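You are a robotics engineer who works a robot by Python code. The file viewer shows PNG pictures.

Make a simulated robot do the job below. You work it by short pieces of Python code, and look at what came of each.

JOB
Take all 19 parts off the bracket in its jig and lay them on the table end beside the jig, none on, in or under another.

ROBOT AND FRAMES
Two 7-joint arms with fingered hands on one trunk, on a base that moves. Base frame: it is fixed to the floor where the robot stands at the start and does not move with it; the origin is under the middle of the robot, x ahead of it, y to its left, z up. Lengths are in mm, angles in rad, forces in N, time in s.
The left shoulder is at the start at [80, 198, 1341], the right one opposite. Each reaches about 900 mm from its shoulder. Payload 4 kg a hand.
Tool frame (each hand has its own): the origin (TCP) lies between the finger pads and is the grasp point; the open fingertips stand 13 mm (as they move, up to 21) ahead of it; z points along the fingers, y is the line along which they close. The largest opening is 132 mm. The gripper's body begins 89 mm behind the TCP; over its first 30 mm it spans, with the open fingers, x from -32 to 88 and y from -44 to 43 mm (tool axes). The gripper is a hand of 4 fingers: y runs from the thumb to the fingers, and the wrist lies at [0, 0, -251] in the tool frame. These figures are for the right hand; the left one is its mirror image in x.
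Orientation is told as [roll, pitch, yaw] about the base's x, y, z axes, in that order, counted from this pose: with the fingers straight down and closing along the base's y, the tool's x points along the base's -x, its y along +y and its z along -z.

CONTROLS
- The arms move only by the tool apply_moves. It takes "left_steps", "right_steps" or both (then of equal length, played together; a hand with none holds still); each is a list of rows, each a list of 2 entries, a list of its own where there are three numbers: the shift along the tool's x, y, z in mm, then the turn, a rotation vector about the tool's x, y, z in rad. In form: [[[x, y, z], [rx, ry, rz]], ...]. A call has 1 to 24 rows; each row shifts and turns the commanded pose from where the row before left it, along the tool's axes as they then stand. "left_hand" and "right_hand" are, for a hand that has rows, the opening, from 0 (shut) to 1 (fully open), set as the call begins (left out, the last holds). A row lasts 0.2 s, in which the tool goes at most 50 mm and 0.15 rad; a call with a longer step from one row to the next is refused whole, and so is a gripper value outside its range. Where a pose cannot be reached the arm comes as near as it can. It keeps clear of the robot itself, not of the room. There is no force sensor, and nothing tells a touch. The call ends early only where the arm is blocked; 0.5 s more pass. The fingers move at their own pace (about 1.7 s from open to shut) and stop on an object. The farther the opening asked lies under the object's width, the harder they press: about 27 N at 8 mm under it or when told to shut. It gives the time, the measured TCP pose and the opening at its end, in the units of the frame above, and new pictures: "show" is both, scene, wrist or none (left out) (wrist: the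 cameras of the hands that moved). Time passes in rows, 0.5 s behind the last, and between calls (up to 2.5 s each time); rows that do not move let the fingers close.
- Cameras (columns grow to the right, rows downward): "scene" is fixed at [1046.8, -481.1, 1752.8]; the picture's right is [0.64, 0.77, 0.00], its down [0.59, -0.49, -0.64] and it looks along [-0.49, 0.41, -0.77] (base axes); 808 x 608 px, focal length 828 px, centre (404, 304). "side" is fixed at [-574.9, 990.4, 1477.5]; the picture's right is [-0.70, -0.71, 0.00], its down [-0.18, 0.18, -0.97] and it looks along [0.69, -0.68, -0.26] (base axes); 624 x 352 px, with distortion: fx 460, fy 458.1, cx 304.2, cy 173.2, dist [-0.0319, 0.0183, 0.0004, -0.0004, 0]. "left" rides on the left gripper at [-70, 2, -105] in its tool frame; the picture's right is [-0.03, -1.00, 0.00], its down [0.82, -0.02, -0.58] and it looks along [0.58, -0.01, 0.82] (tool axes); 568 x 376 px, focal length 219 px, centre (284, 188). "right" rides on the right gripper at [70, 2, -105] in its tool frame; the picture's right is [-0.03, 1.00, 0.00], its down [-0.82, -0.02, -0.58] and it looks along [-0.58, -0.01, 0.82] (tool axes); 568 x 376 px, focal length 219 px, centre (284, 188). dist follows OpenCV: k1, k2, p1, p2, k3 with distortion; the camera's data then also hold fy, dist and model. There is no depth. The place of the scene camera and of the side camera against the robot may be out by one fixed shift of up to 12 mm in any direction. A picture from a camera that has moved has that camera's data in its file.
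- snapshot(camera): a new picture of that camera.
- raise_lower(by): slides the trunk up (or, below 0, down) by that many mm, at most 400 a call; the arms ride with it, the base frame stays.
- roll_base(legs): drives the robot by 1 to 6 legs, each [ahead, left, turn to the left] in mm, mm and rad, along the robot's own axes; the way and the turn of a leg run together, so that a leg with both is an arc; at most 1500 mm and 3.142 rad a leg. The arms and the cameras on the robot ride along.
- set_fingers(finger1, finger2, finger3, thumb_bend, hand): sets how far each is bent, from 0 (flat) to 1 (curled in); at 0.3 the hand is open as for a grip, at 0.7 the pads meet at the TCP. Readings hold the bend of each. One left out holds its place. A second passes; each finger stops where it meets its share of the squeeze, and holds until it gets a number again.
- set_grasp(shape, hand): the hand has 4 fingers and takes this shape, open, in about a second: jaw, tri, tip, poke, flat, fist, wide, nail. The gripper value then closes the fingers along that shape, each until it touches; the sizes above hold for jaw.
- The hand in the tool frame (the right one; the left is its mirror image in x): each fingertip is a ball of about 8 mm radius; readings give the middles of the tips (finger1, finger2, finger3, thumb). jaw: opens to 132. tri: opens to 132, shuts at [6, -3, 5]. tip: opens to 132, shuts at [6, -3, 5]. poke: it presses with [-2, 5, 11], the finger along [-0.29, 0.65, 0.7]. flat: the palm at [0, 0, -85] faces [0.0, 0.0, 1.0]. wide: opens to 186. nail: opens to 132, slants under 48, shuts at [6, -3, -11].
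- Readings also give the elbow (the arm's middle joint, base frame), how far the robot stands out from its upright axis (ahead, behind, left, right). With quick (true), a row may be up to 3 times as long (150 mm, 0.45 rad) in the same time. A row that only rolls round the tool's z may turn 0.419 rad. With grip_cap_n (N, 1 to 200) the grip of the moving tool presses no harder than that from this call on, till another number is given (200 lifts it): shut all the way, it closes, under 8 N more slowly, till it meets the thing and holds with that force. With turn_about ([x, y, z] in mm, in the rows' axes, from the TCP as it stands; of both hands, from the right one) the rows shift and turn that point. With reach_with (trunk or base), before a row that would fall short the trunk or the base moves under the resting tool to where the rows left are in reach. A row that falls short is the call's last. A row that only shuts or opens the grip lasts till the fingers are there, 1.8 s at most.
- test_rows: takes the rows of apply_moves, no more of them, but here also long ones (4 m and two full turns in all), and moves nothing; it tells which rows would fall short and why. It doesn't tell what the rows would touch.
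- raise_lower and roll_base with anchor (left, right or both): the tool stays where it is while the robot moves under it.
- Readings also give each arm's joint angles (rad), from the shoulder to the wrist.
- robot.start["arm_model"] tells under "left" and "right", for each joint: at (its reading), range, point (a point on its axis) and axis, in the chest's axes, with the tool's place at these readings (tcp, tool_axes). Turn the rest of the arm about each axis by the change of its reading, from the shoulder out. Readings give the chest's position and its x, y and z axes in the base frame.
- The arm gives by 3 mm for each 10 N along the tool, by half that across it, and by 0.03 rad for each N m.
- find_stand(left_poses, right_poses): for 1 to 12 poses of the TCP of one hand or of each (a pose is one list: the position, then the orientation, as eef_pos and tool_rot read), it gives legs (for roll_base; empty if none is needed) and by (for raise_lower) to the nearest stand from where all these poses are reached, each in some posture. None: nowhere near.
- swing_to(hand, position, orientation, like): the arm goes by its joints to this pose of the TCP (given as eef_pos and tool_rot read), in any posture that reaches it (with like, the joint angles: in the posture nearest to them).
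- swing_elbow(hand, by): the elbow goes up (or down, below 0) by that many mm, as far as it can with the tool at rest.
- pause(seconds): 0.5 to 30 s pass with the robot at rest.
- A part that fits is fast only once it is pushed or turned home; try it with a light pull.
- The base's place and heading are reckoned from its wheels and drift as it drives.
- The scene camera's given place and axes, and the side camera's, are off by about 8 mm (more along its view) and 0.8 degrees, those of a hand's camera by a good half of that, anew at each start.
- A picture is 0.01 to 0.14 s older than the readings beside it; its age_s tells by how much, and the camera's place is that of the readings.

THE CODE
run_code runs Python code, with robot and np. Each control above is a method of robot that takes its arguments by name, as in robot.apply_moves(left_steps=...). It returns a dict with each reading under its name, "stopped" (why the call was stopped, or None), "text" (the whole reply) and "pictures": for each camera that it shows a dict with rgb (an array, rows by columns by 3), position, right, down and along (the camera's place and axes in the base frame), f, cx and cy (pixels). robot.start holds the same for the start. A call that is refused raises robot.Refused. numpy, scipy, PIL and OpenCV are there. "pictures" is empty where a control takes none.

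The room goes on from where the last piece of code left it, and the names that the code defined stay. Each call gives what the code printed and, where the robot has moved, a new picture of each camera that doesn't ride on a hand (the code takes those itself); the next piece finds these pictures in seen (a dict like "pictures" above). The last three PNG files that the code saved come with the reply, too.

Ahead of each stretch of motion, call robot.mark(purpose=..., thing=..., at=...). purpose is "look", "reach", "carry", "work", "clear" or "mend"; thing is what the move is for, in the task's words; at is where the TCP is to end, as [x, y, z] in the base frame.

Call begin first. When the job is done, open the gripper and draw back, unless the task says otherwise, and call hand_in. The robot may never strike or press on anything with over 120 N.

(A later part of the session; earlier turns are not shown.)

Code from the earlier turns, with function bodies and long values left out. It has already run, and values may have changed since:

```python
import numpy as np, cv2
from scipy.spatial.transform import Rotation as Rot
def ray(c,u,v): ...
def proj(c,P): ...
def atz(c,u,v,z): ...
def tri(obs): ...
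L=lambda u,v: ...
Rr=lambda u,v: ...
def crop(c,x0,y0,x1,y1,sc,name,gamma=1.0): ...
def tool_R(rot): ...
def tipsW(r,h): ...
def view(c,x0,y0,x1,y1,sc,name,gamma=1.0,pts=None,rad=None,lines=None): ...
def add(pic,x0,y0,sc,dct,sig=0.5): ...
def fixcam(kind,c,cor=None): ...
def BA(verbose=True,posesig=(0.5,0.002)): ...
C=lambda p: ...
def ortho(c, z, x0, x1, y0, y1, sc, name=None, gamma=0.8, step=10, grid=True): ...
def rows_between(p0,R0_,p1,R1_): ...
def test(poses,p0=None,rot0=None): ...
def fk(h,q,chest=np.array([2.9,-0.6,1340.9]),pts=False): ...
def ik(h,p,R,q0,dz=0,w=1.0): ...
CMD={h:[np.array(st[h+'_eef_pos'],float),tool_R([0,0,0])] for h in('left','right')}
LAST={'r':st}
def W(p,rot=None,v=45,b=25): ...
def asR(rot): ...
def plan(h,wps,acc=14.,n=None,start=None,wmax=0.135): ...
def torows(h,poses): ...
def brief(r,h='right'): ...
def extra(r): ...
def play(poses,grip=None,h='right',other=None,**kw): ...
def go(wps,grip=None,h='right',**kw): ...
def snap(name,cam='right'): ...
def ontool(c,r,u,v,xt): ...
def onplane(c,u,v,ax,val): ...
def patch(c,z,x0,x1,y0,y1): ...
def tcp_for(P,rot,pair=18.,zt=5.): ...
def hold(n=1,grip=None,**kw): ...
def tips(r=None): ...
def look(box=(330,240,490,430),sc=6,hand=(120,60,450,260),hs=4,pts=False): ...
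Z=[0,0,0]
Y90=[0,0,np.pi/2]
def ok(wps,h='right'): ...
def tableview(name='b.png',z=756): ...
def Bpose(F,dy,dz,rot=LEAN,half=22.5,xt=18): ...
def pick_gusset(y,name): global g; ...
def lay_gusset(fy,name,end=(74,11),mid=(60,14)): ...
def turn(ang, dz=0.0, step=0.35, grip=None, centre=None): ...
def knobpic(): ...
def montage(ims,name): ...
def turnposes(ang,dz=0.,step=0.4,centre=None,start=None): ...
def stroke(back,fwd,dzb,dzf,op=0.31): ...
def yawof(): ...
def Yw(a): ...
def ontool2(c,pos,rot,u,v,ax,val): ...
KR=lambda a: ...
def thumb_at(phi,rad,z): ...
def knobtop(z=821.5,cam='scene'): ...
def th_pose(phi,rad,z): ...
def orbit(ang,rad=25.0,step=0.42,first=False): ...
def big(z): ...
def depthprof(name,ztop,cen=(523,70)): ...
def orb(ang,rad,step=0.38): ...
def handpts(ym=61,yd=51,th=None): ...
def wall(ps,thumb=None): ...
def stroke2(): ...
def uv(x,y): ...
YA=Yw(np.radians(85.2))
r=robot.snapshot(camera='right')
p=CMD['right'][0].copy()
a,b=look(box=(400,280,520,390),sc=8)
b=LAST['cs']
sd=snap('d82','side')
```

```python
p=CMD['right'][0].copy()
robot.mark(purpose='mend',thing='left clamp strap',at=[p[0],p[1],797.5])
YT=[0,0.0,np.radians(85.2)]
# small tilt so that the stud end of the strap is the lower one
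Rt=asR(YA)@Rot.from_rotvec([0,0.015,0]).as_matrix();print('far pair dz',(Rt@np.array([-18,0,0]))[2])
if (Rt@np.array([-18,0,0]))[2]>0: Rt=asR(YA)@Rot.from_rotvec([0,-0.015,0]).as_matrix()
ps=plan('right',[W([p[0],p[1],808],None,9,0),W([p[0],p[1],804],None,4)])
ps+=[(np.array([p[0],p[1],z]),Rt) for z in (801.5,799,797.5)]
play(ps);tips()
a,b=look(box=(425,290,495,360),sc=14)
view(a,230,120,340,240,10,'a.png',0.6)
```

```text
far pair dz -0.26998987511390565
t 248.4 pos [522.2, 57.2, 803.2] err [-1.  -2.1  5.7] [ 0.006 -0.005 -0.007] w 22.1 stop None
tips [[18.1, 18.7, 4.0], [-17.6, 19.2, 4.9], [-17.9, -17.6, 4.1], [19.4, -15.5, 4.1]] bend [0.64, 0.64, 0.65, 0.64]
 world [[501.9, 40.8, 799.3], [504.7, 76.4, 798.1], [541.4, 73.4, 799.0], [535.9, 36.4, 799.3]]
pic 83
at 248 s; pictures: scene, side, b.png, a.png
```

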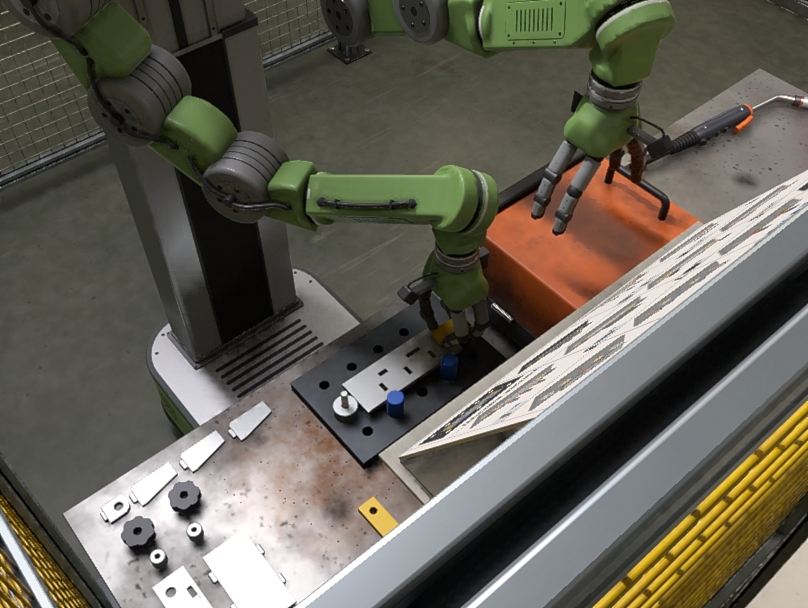

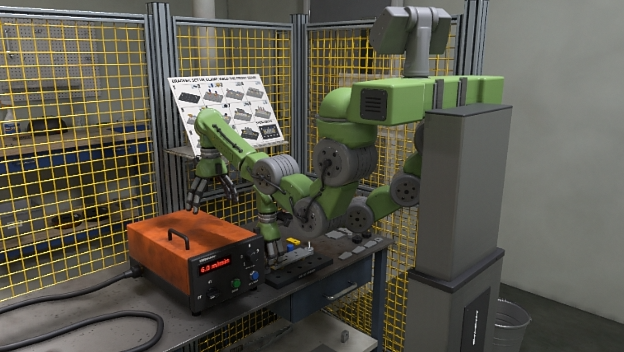

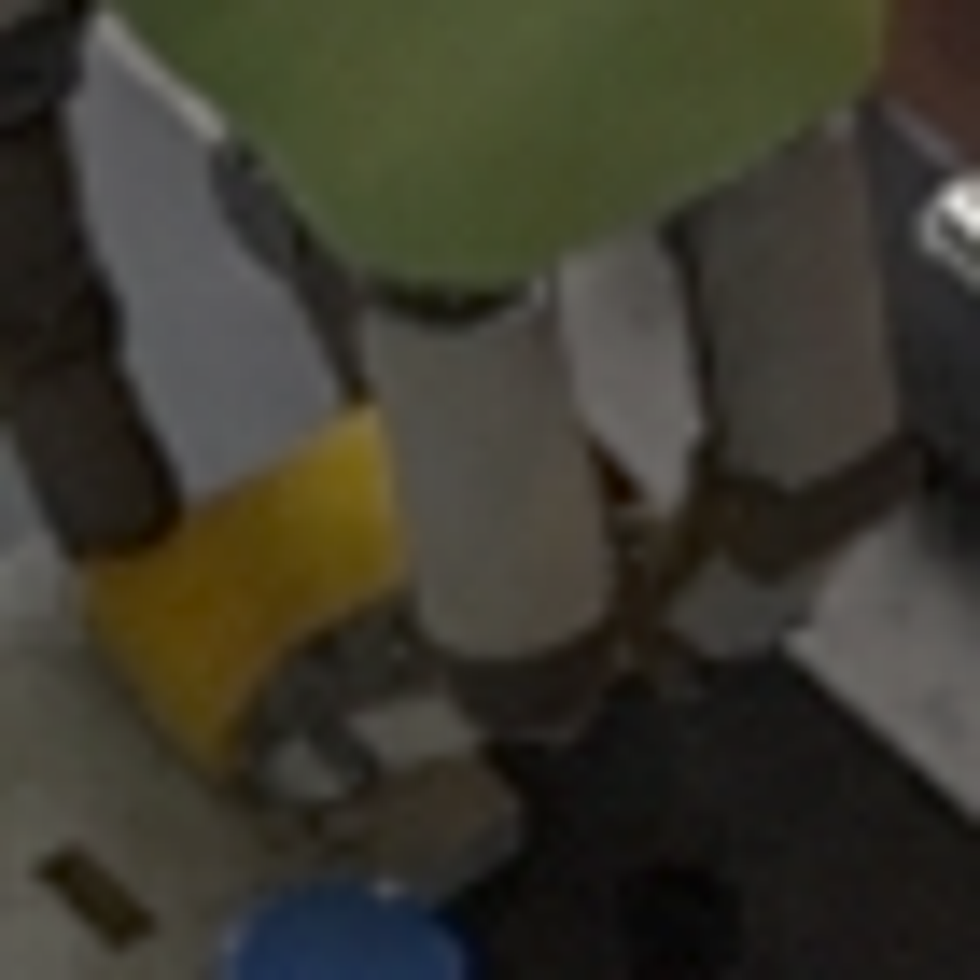

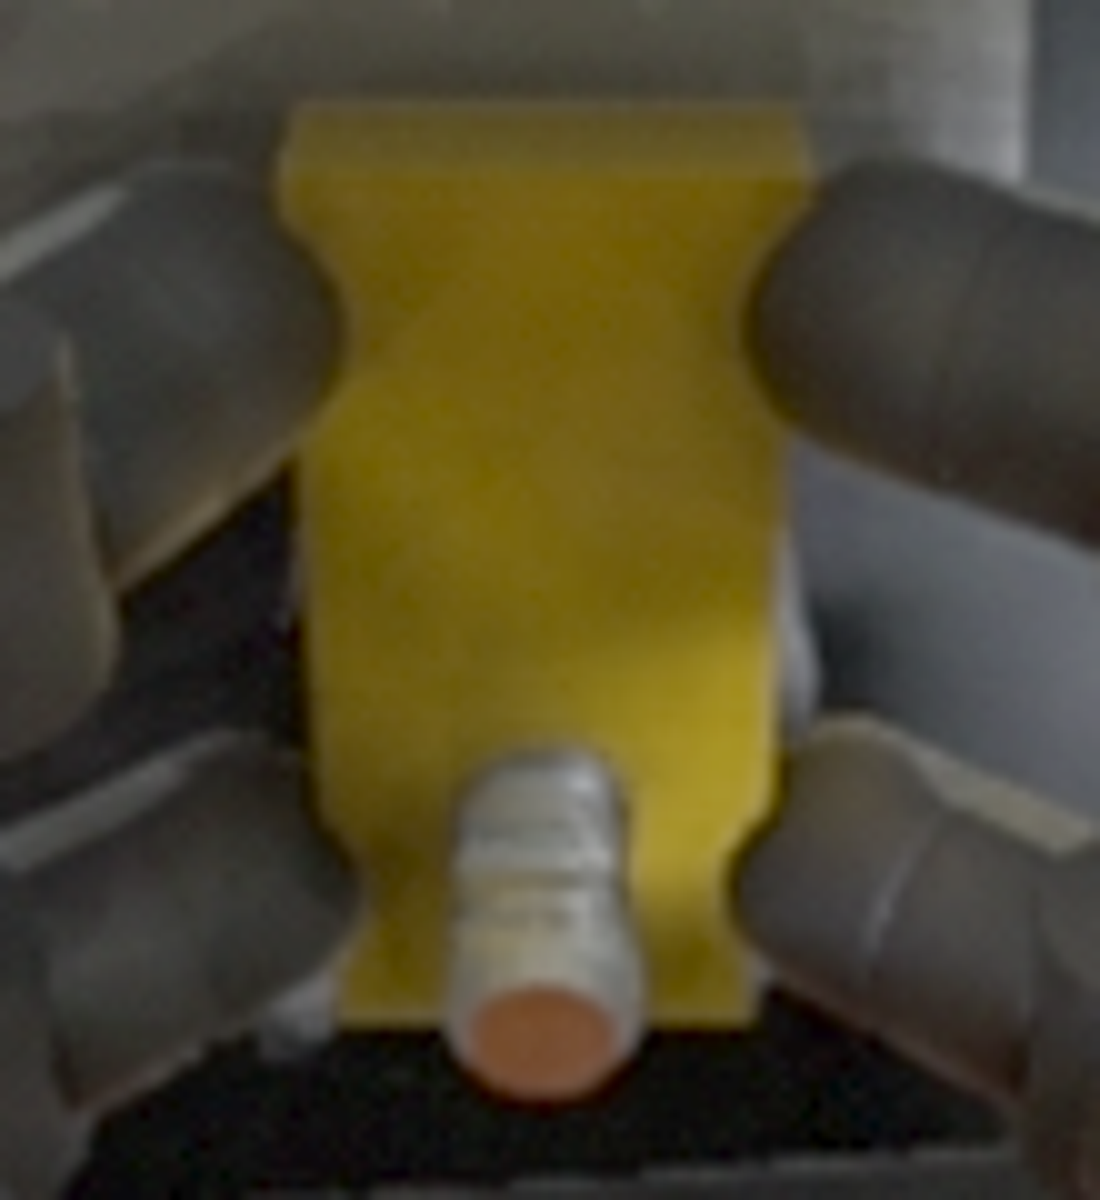

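```python
p=CMD['right'][0].copy()
robot.mark(purpose='mend',thing='left clamp strap',at=[p[0],p[1],836])
go([W([p[0],p[1],814],YA,5,0),W([p[0],p[1],836],YA,10)])
tips()
a,b=look(box=(425,290,495,360),sc=14)
view(a,230,120,340,240,10,'a.png',0.6)
sd=snap('d84','side');view(sd,250,215,320,280,14,'c.png',0.6)
```

```text
t 249.8 pos [522.6, 57.6, 836.0] err [-0.6 -1.7  0. ] [ 0.003 -0.001 -0.001] w 22.0 stop None
tips [[18.1, 18.7, 4.0], [-17.6, 19.2, 4.9], [-18.4, -17.9, 5.1], [19.4, -15.5, 4.1]] bend [0.64, 0.64, 0.64, 0.64]
 world [[502.4, 41.2, 831.9], [505.0, 76.8, 831.1], [542.0, 74.4, 831.0], [536.4, 37.0, 831.9]]
pic 84
at 250 s; pictures: scene, side, b.png, a.png, c.png
```

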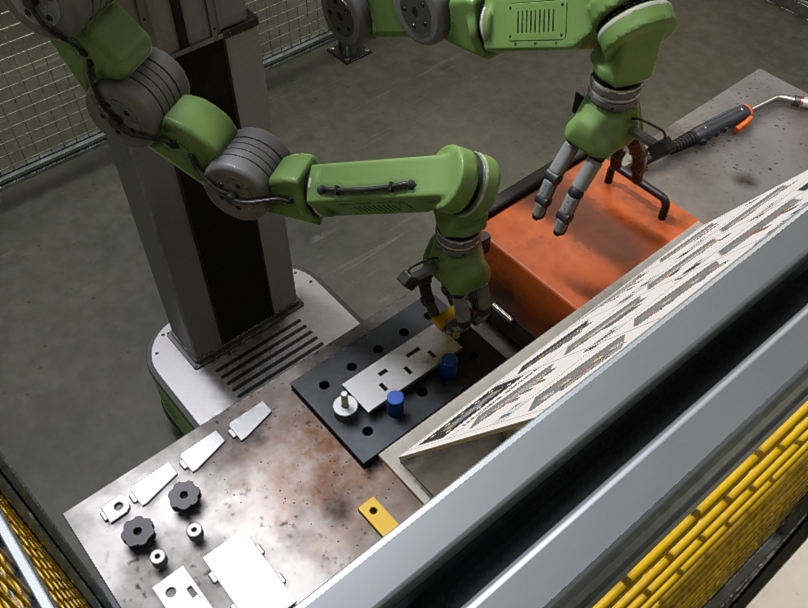

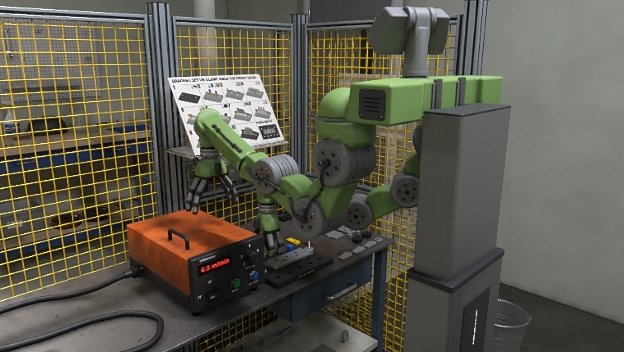

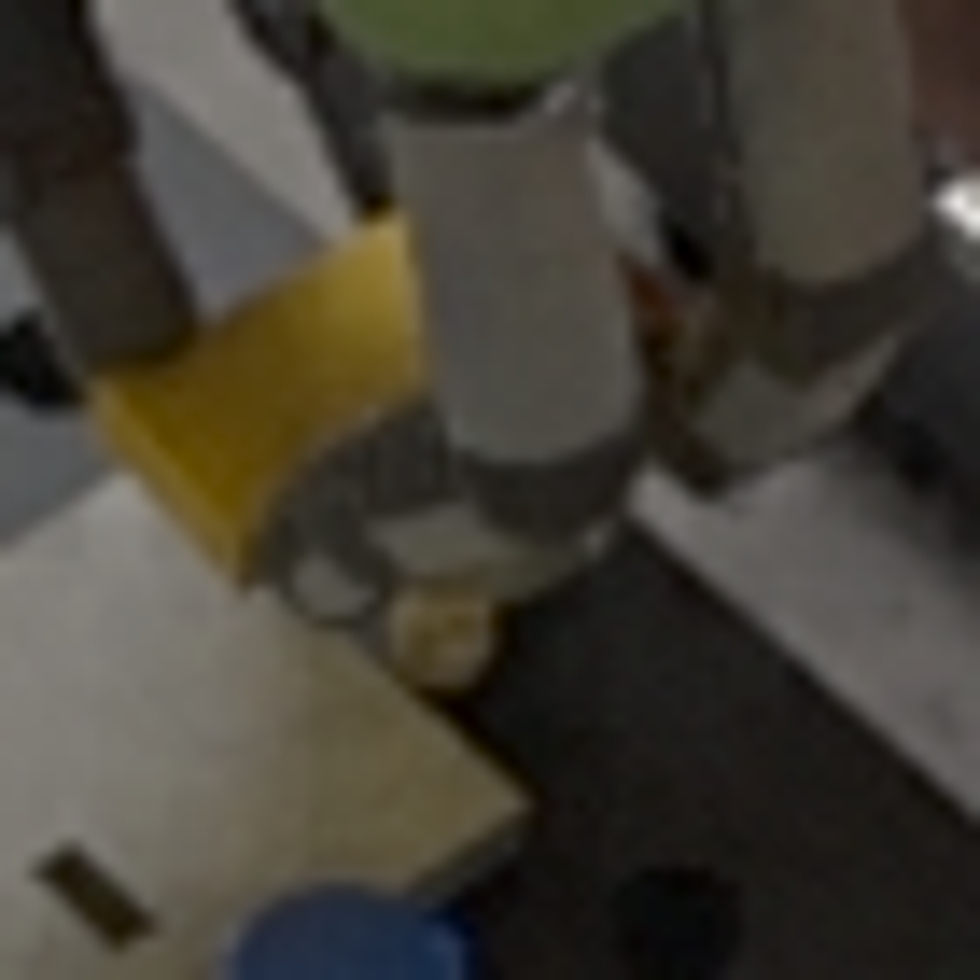

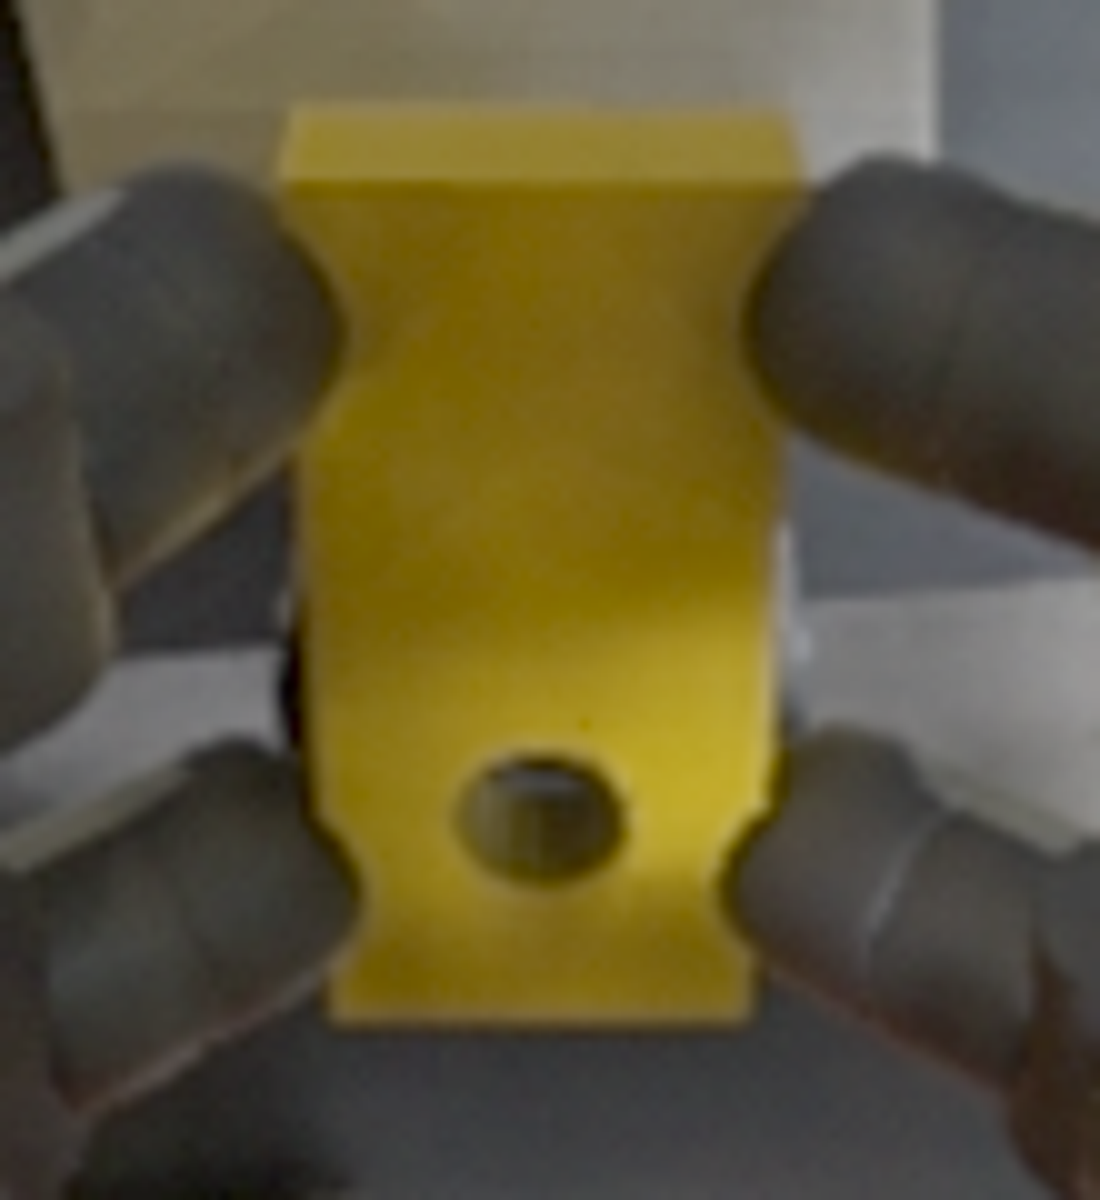

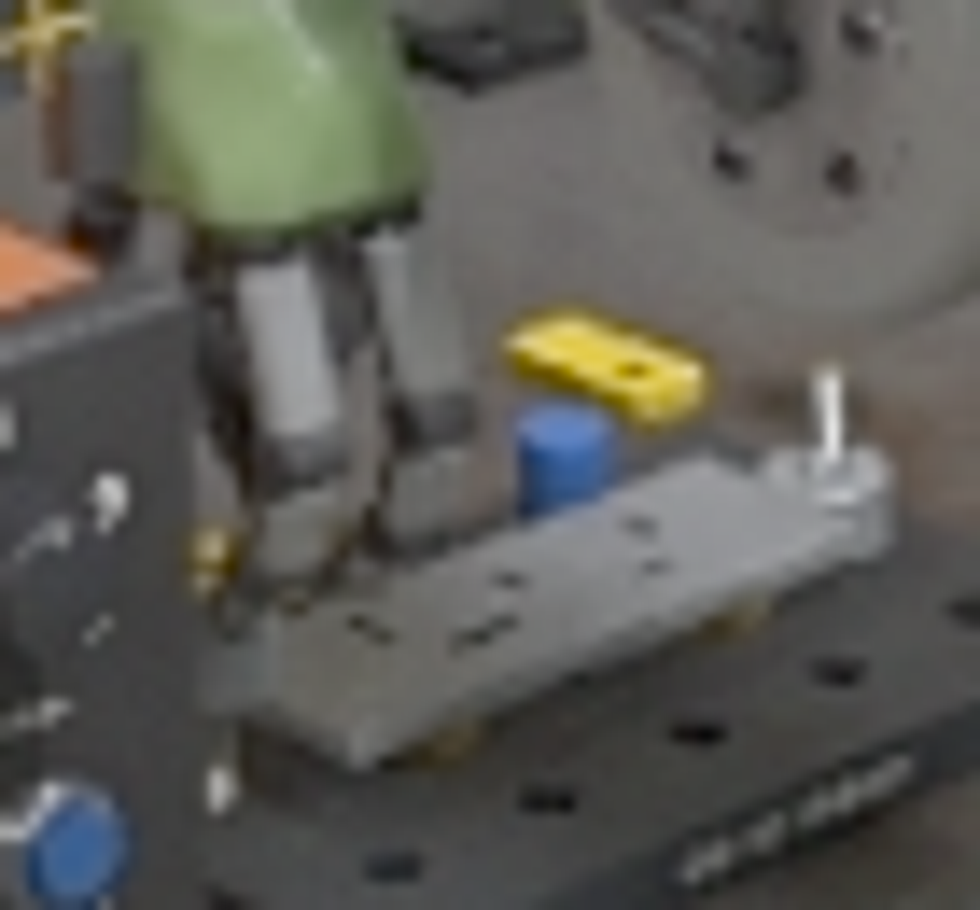

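```python
p,R=CMD['right'];p=p.copy()
ax=-R[:,0];print(ax)
ps=[(p+ax*d+[0,0,z],R) for d,z in [(1.5,-1),(3.2,-1.5),(5,-1.5)]]
print(wall(ps))
robot.mark(purpose='mend',thing='left clamp strap',at=ps[-1][0].tolist())
play(ps);tips()
a,b=look(box=(425,290,495,360),sc=14)
view(a,230,120,340,240,10,'a.png',0.6)
sd=snap('d85','side');view(sd,250,215,320,280,14,'c.png',0.6)
```

```text
[0.08367784 0.99649286 0.        ]
[114. 116. 118.]
t 250.9 pos [523.8, 62.7, 834.6] err [ 0.2 -1.6  0.1] [ 0.001 -0.     0.001] w 21.7 stop None
tips [[18.1, 18.7, 4.0], [-17.8, 17.9, 5.2], [-18.5, -16.7, 5.0], [19.4, -15.5, 4.1]] bend [0.64, 0.64, 0.65, 0.64]
 world [[503.7, 46.2, 830.6], [507.4, 81.9, 829.4], [542.0, 79.8, 829.6], [537.6, 42.1, 830.5]]
pic 85
at 251 s; pictures: scene, side, b.png, a.png, c.png
```

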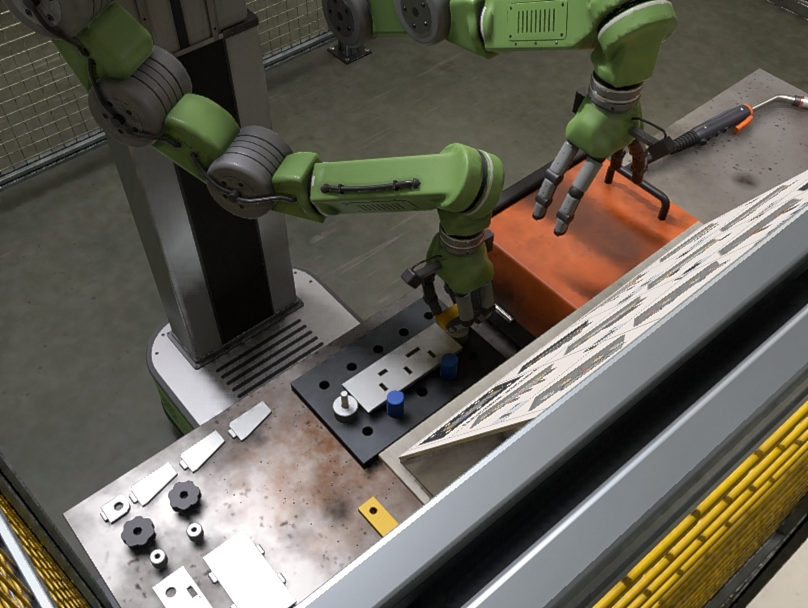

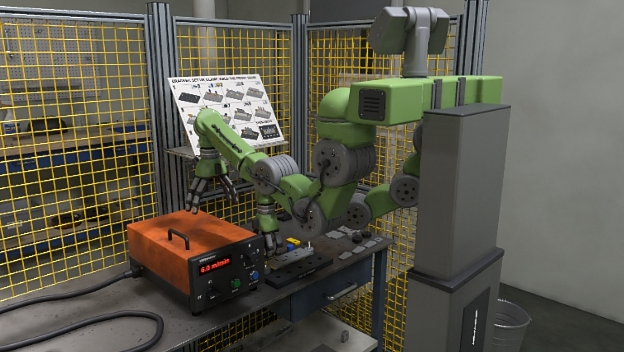

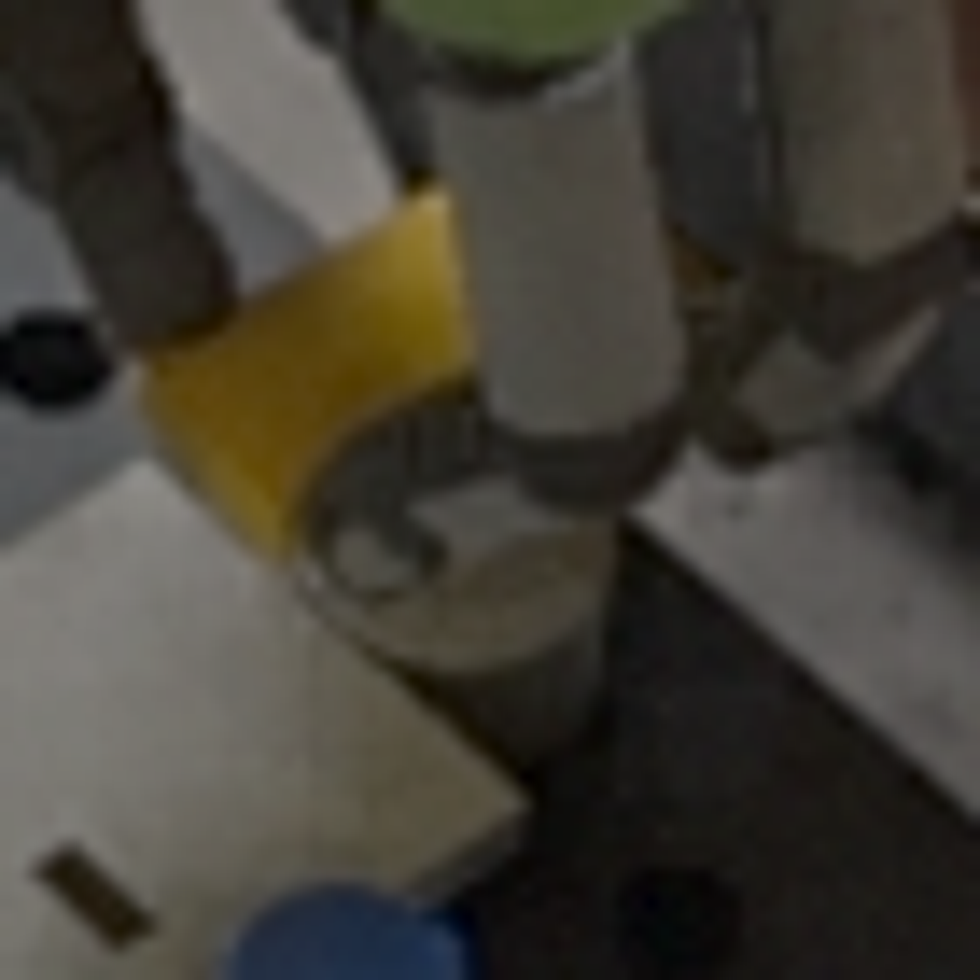

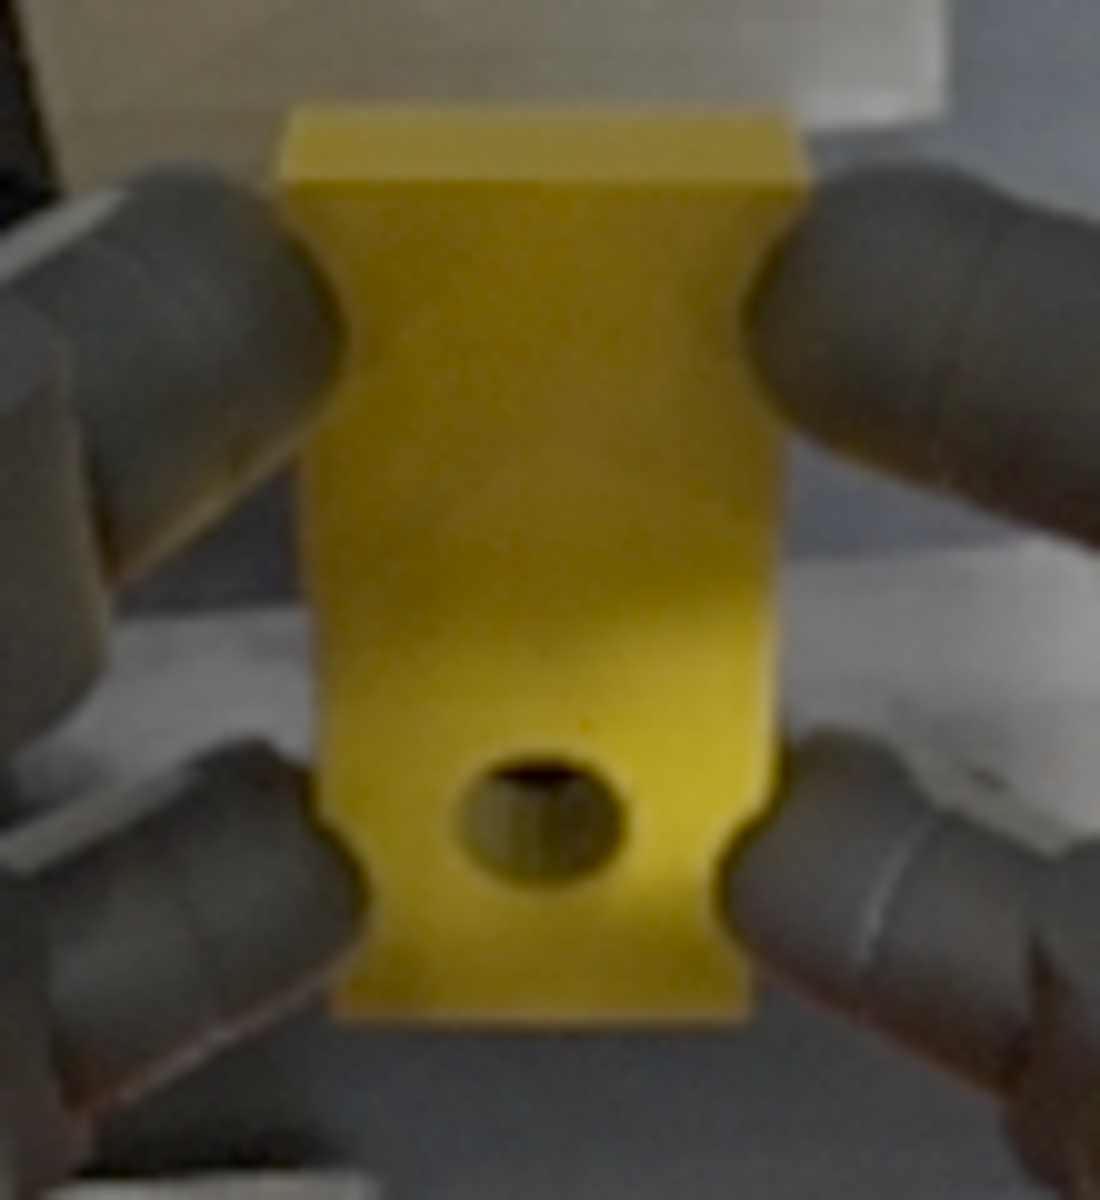

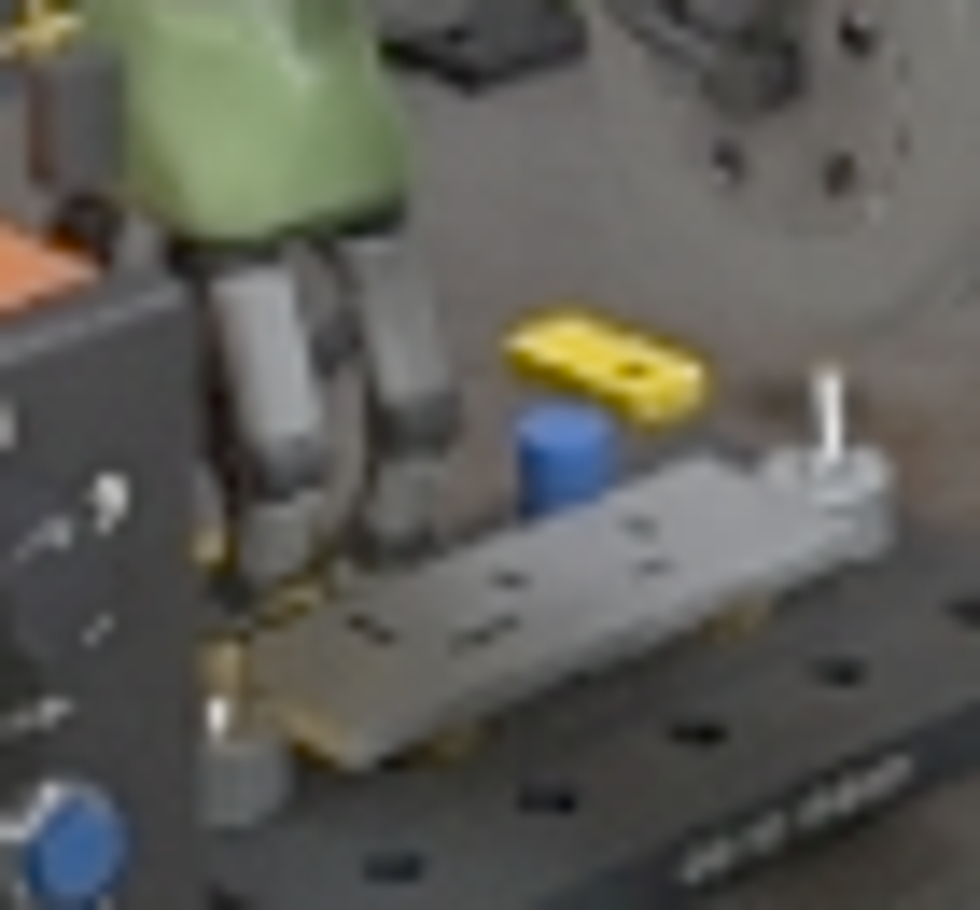

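```python
p=CMD['right'][0].copy()
wps=[W([p[0]+1,p[1]-22,848],None,30,15),W([555,-70,852],Yw(1.0),45,40),W([597,-216,822],Z,45,20),W([599,-220,778],Z,25,0),W([599,-220,762.8],Z,8)]
print(wall(plan('right',wps)))
assert ok(wps)
robot.mark(purpose='carry',thing='left clamp strap',at=[599,-220,762.8])
r=go(wps)
a,b=look(box=None);view(a,120,60,450,260,3,'c.png',0.75)
assert LAST['r']['right_grip_width']>18
robot.mark(purpose='clear',thing='left clamp strap',at=[599,-220,800])
hold(1,grip=0.245)
ps=plan('right',[W([598,-220,812],None,28,20),W([560,-130,856],Yw(0.9),45,40),W([527,-42,846],Y90,45,12),W([524.5,-34,828],Y90,25)])
print(np.round([q[0] for q in ps]))
robot.mark(purpose='reach',thing='base plate',at=[524.5,-34,828])
play(ps,grip=None if False else 0.245) if False else None
k=next(i for i,q in enumerate(ps) if q[0][2]>785)+1
LAST['ps']=ps;print(k,len(ps))
```

```text
[  92.   74.   53.   28.    4.  -18.  -33.  -49.  -66.  -84. -104. -124.
 -143. -154. -158. -159. -159. -159.]
every row is in reach
t 254.9 pos [598.5, -223.0, 763.3] err [-0.5 -3.   0.5] [-0.005  0.001  0.   ] w 21.7 stop None
pic 86
t 256.2 pos [598.4, -223.3, 763.2] err [-0.6 -3.3  0.4] [-0.003  0.003  0.   ] w 33.2 stop None
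[[ 599. -220.  773.]
 [ 598. -220.  795.]
 [ 595. -214.  812.]
 [ 591. -205.  820.]
 [ 586. -192.  826.]
 [ 581. -179.  832.]
 [ 575. -166.  838.]
 [ 570. -153.  844.]
 [ 565. -140.  848.]
 [ 559. -126.  851.]
 [ 553. -110.  853.]
 [ 546.  -94.  852.]
 [ 540.  -77.  850.]
 [ 534.  -60.  848.]
 [ 529.  -47.  846.]
 [ 526.  -38.  836.]
 [ 524.  -34.  828.]]
2 17
at 256 s; pictures: scene, side, a.png, c.png
```

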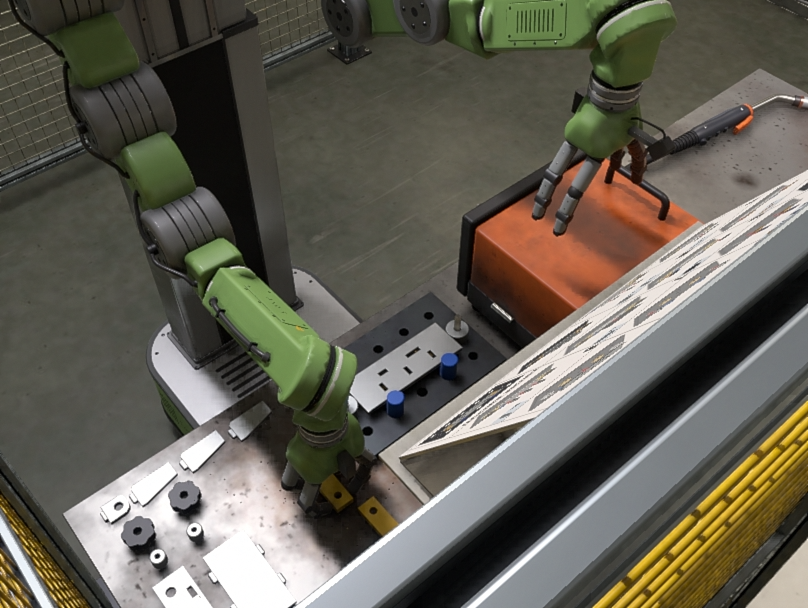

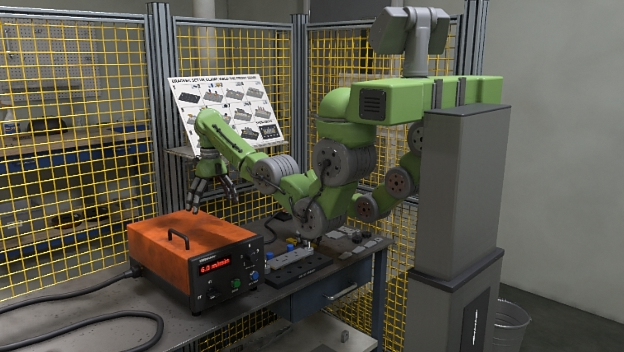

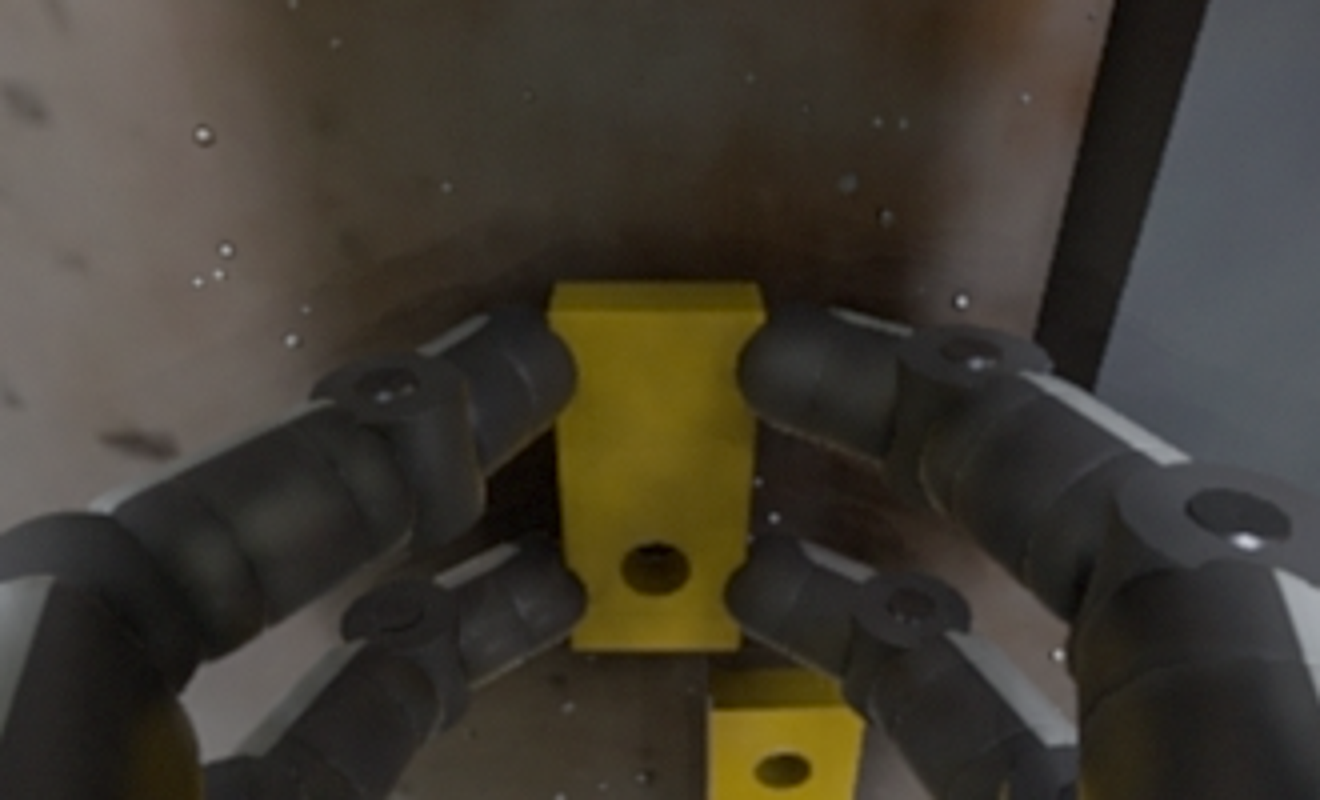

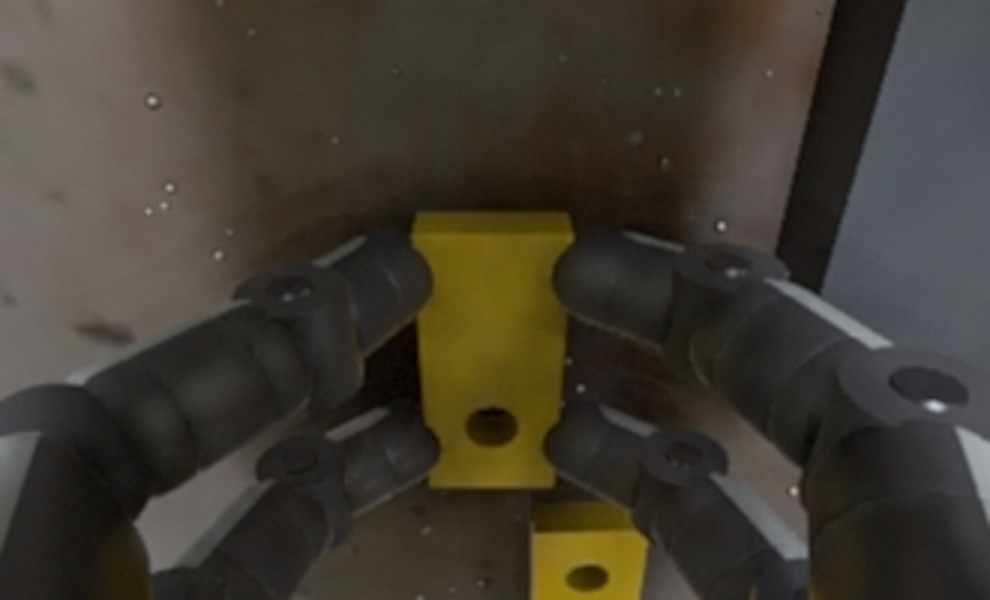

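```python
robot.mark(purpose='reach',thing='base plate',at=[524.5,-34,834])
go([W([598,-220,812],None,28,20),W([560,-130,856],Yw(0.9),45,40),W([524.5,-34,838],Y90,40)])
a,b=look(box=(300,300,500,440),sc=6)
ortho(a,790,470,590,-150,80,5,'c.png',0.8,step=20)
im1=ortho(C('r77'),751,600,820,-380,-120,3.5,None,0.7,step=20);im1.save('a.png')
```

```text
t 259.7 pos [522.9, -37.4, 836.5] err [-1.6 -3.4 -1.5] [-0.003  0.001 -0.002] w 31.8 stop None
pic 87
at 260 s; pictures: scene, side, b.png, c.png, a.png
```

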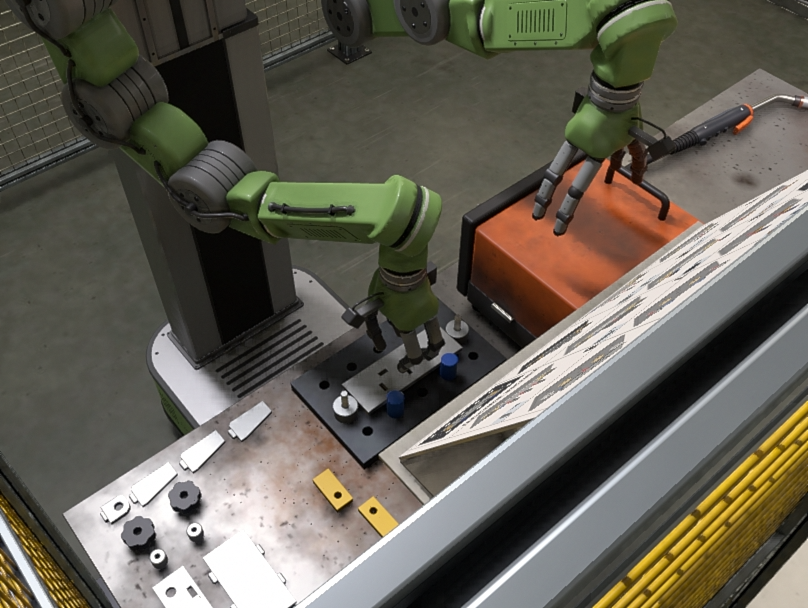

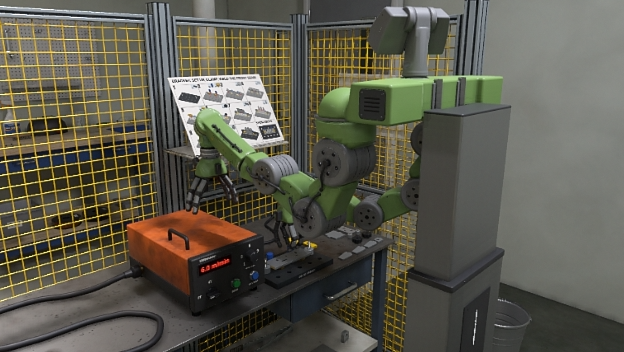

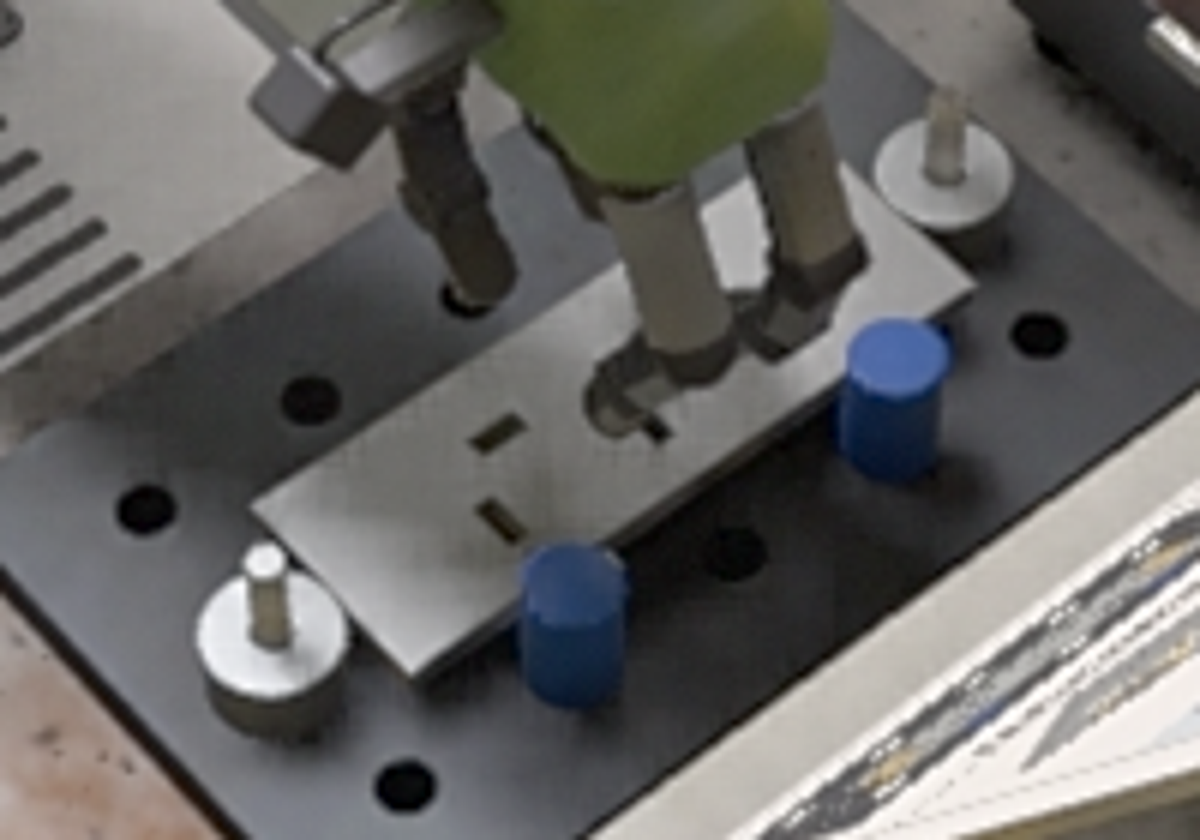

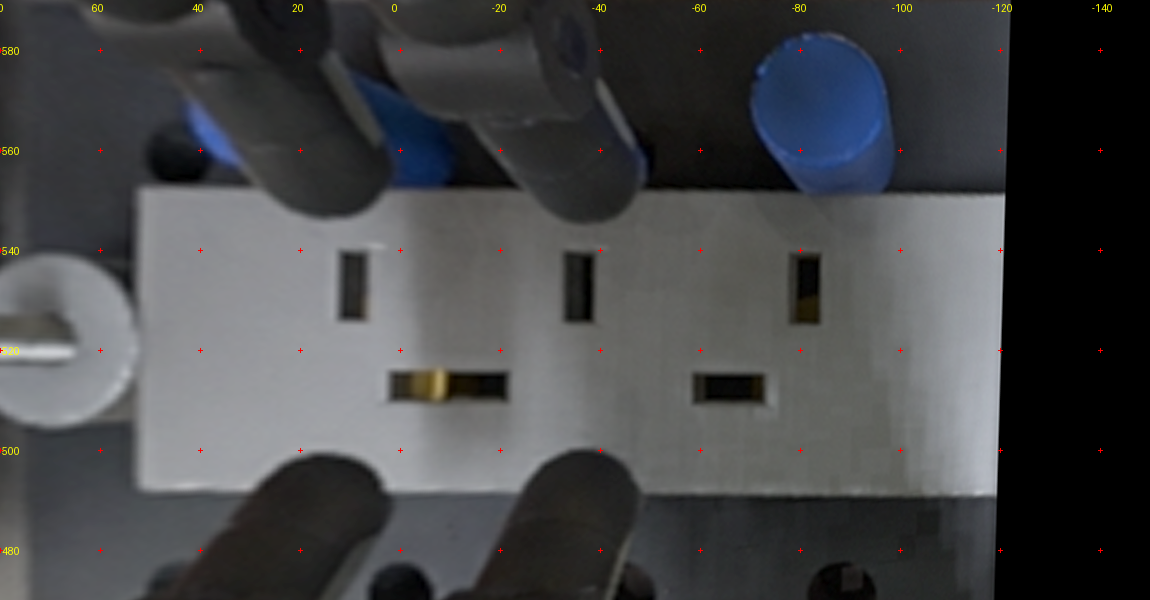

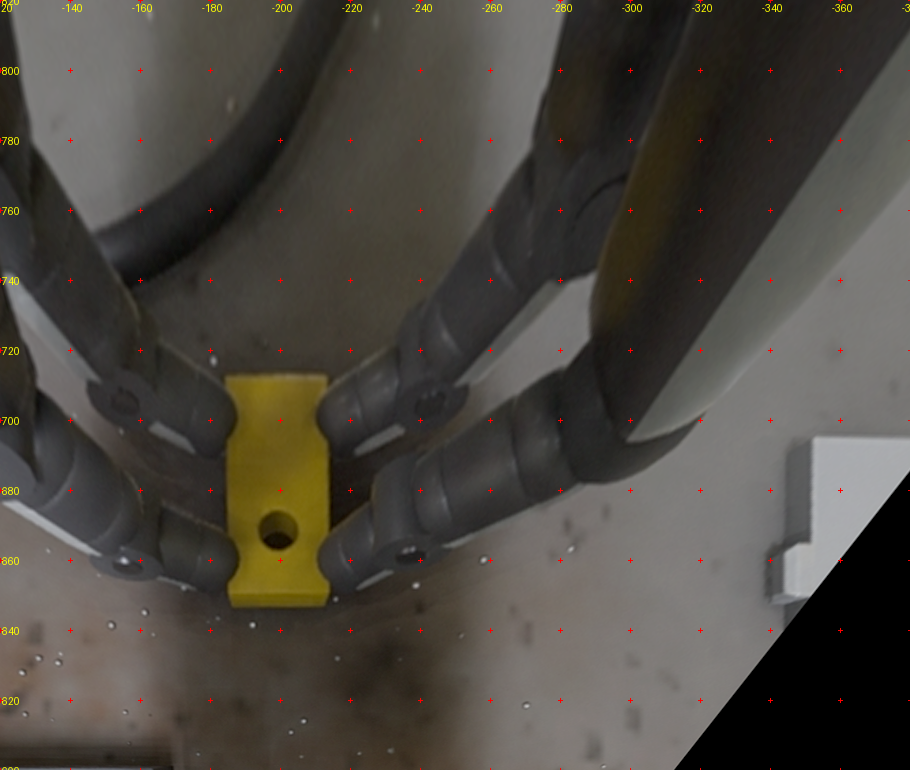

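```python
robot.mark(purpose='reach',thing='base plate',at=[524.6,-32.5,791])
go([W([524.6,-32.5,800],Y90,11,0),W([524.6,-32.5,791],Y90,7)],grip=0.57)
r=hold(2,grip=0);tips()
a,b=look(box=(300,300,500,440),sc=6)
```

```text
t 261.4 pos [522.4, -35.9, 792.3] err [-2.2 -3.4  1.3] [ 0.004 -0.002  0.004] w 74.9 stop None
t 263.6 pos [523.0, -35.6, 790.4] err [-1.6 -3.1 -0.6] [0.002 0.001 0.002] w 53.1 stop None
tips [[17.4, 35.1, 5.6], [-17.3, 34.7, 5.1], [-17.9, -33.8, 5.0], [19.0, -34.7, 5.5]] bend [0.54, 0.54, 0.54, 0.54]
 world [[487.9, -53.1, 784.8], [488.3, -18.4, 785.4], [556.8, -17.6, 785.4], [557.7, -54.5, 784.8]]
pic 88
at 264 s; pictures: scene, side, a.png, b.png
```

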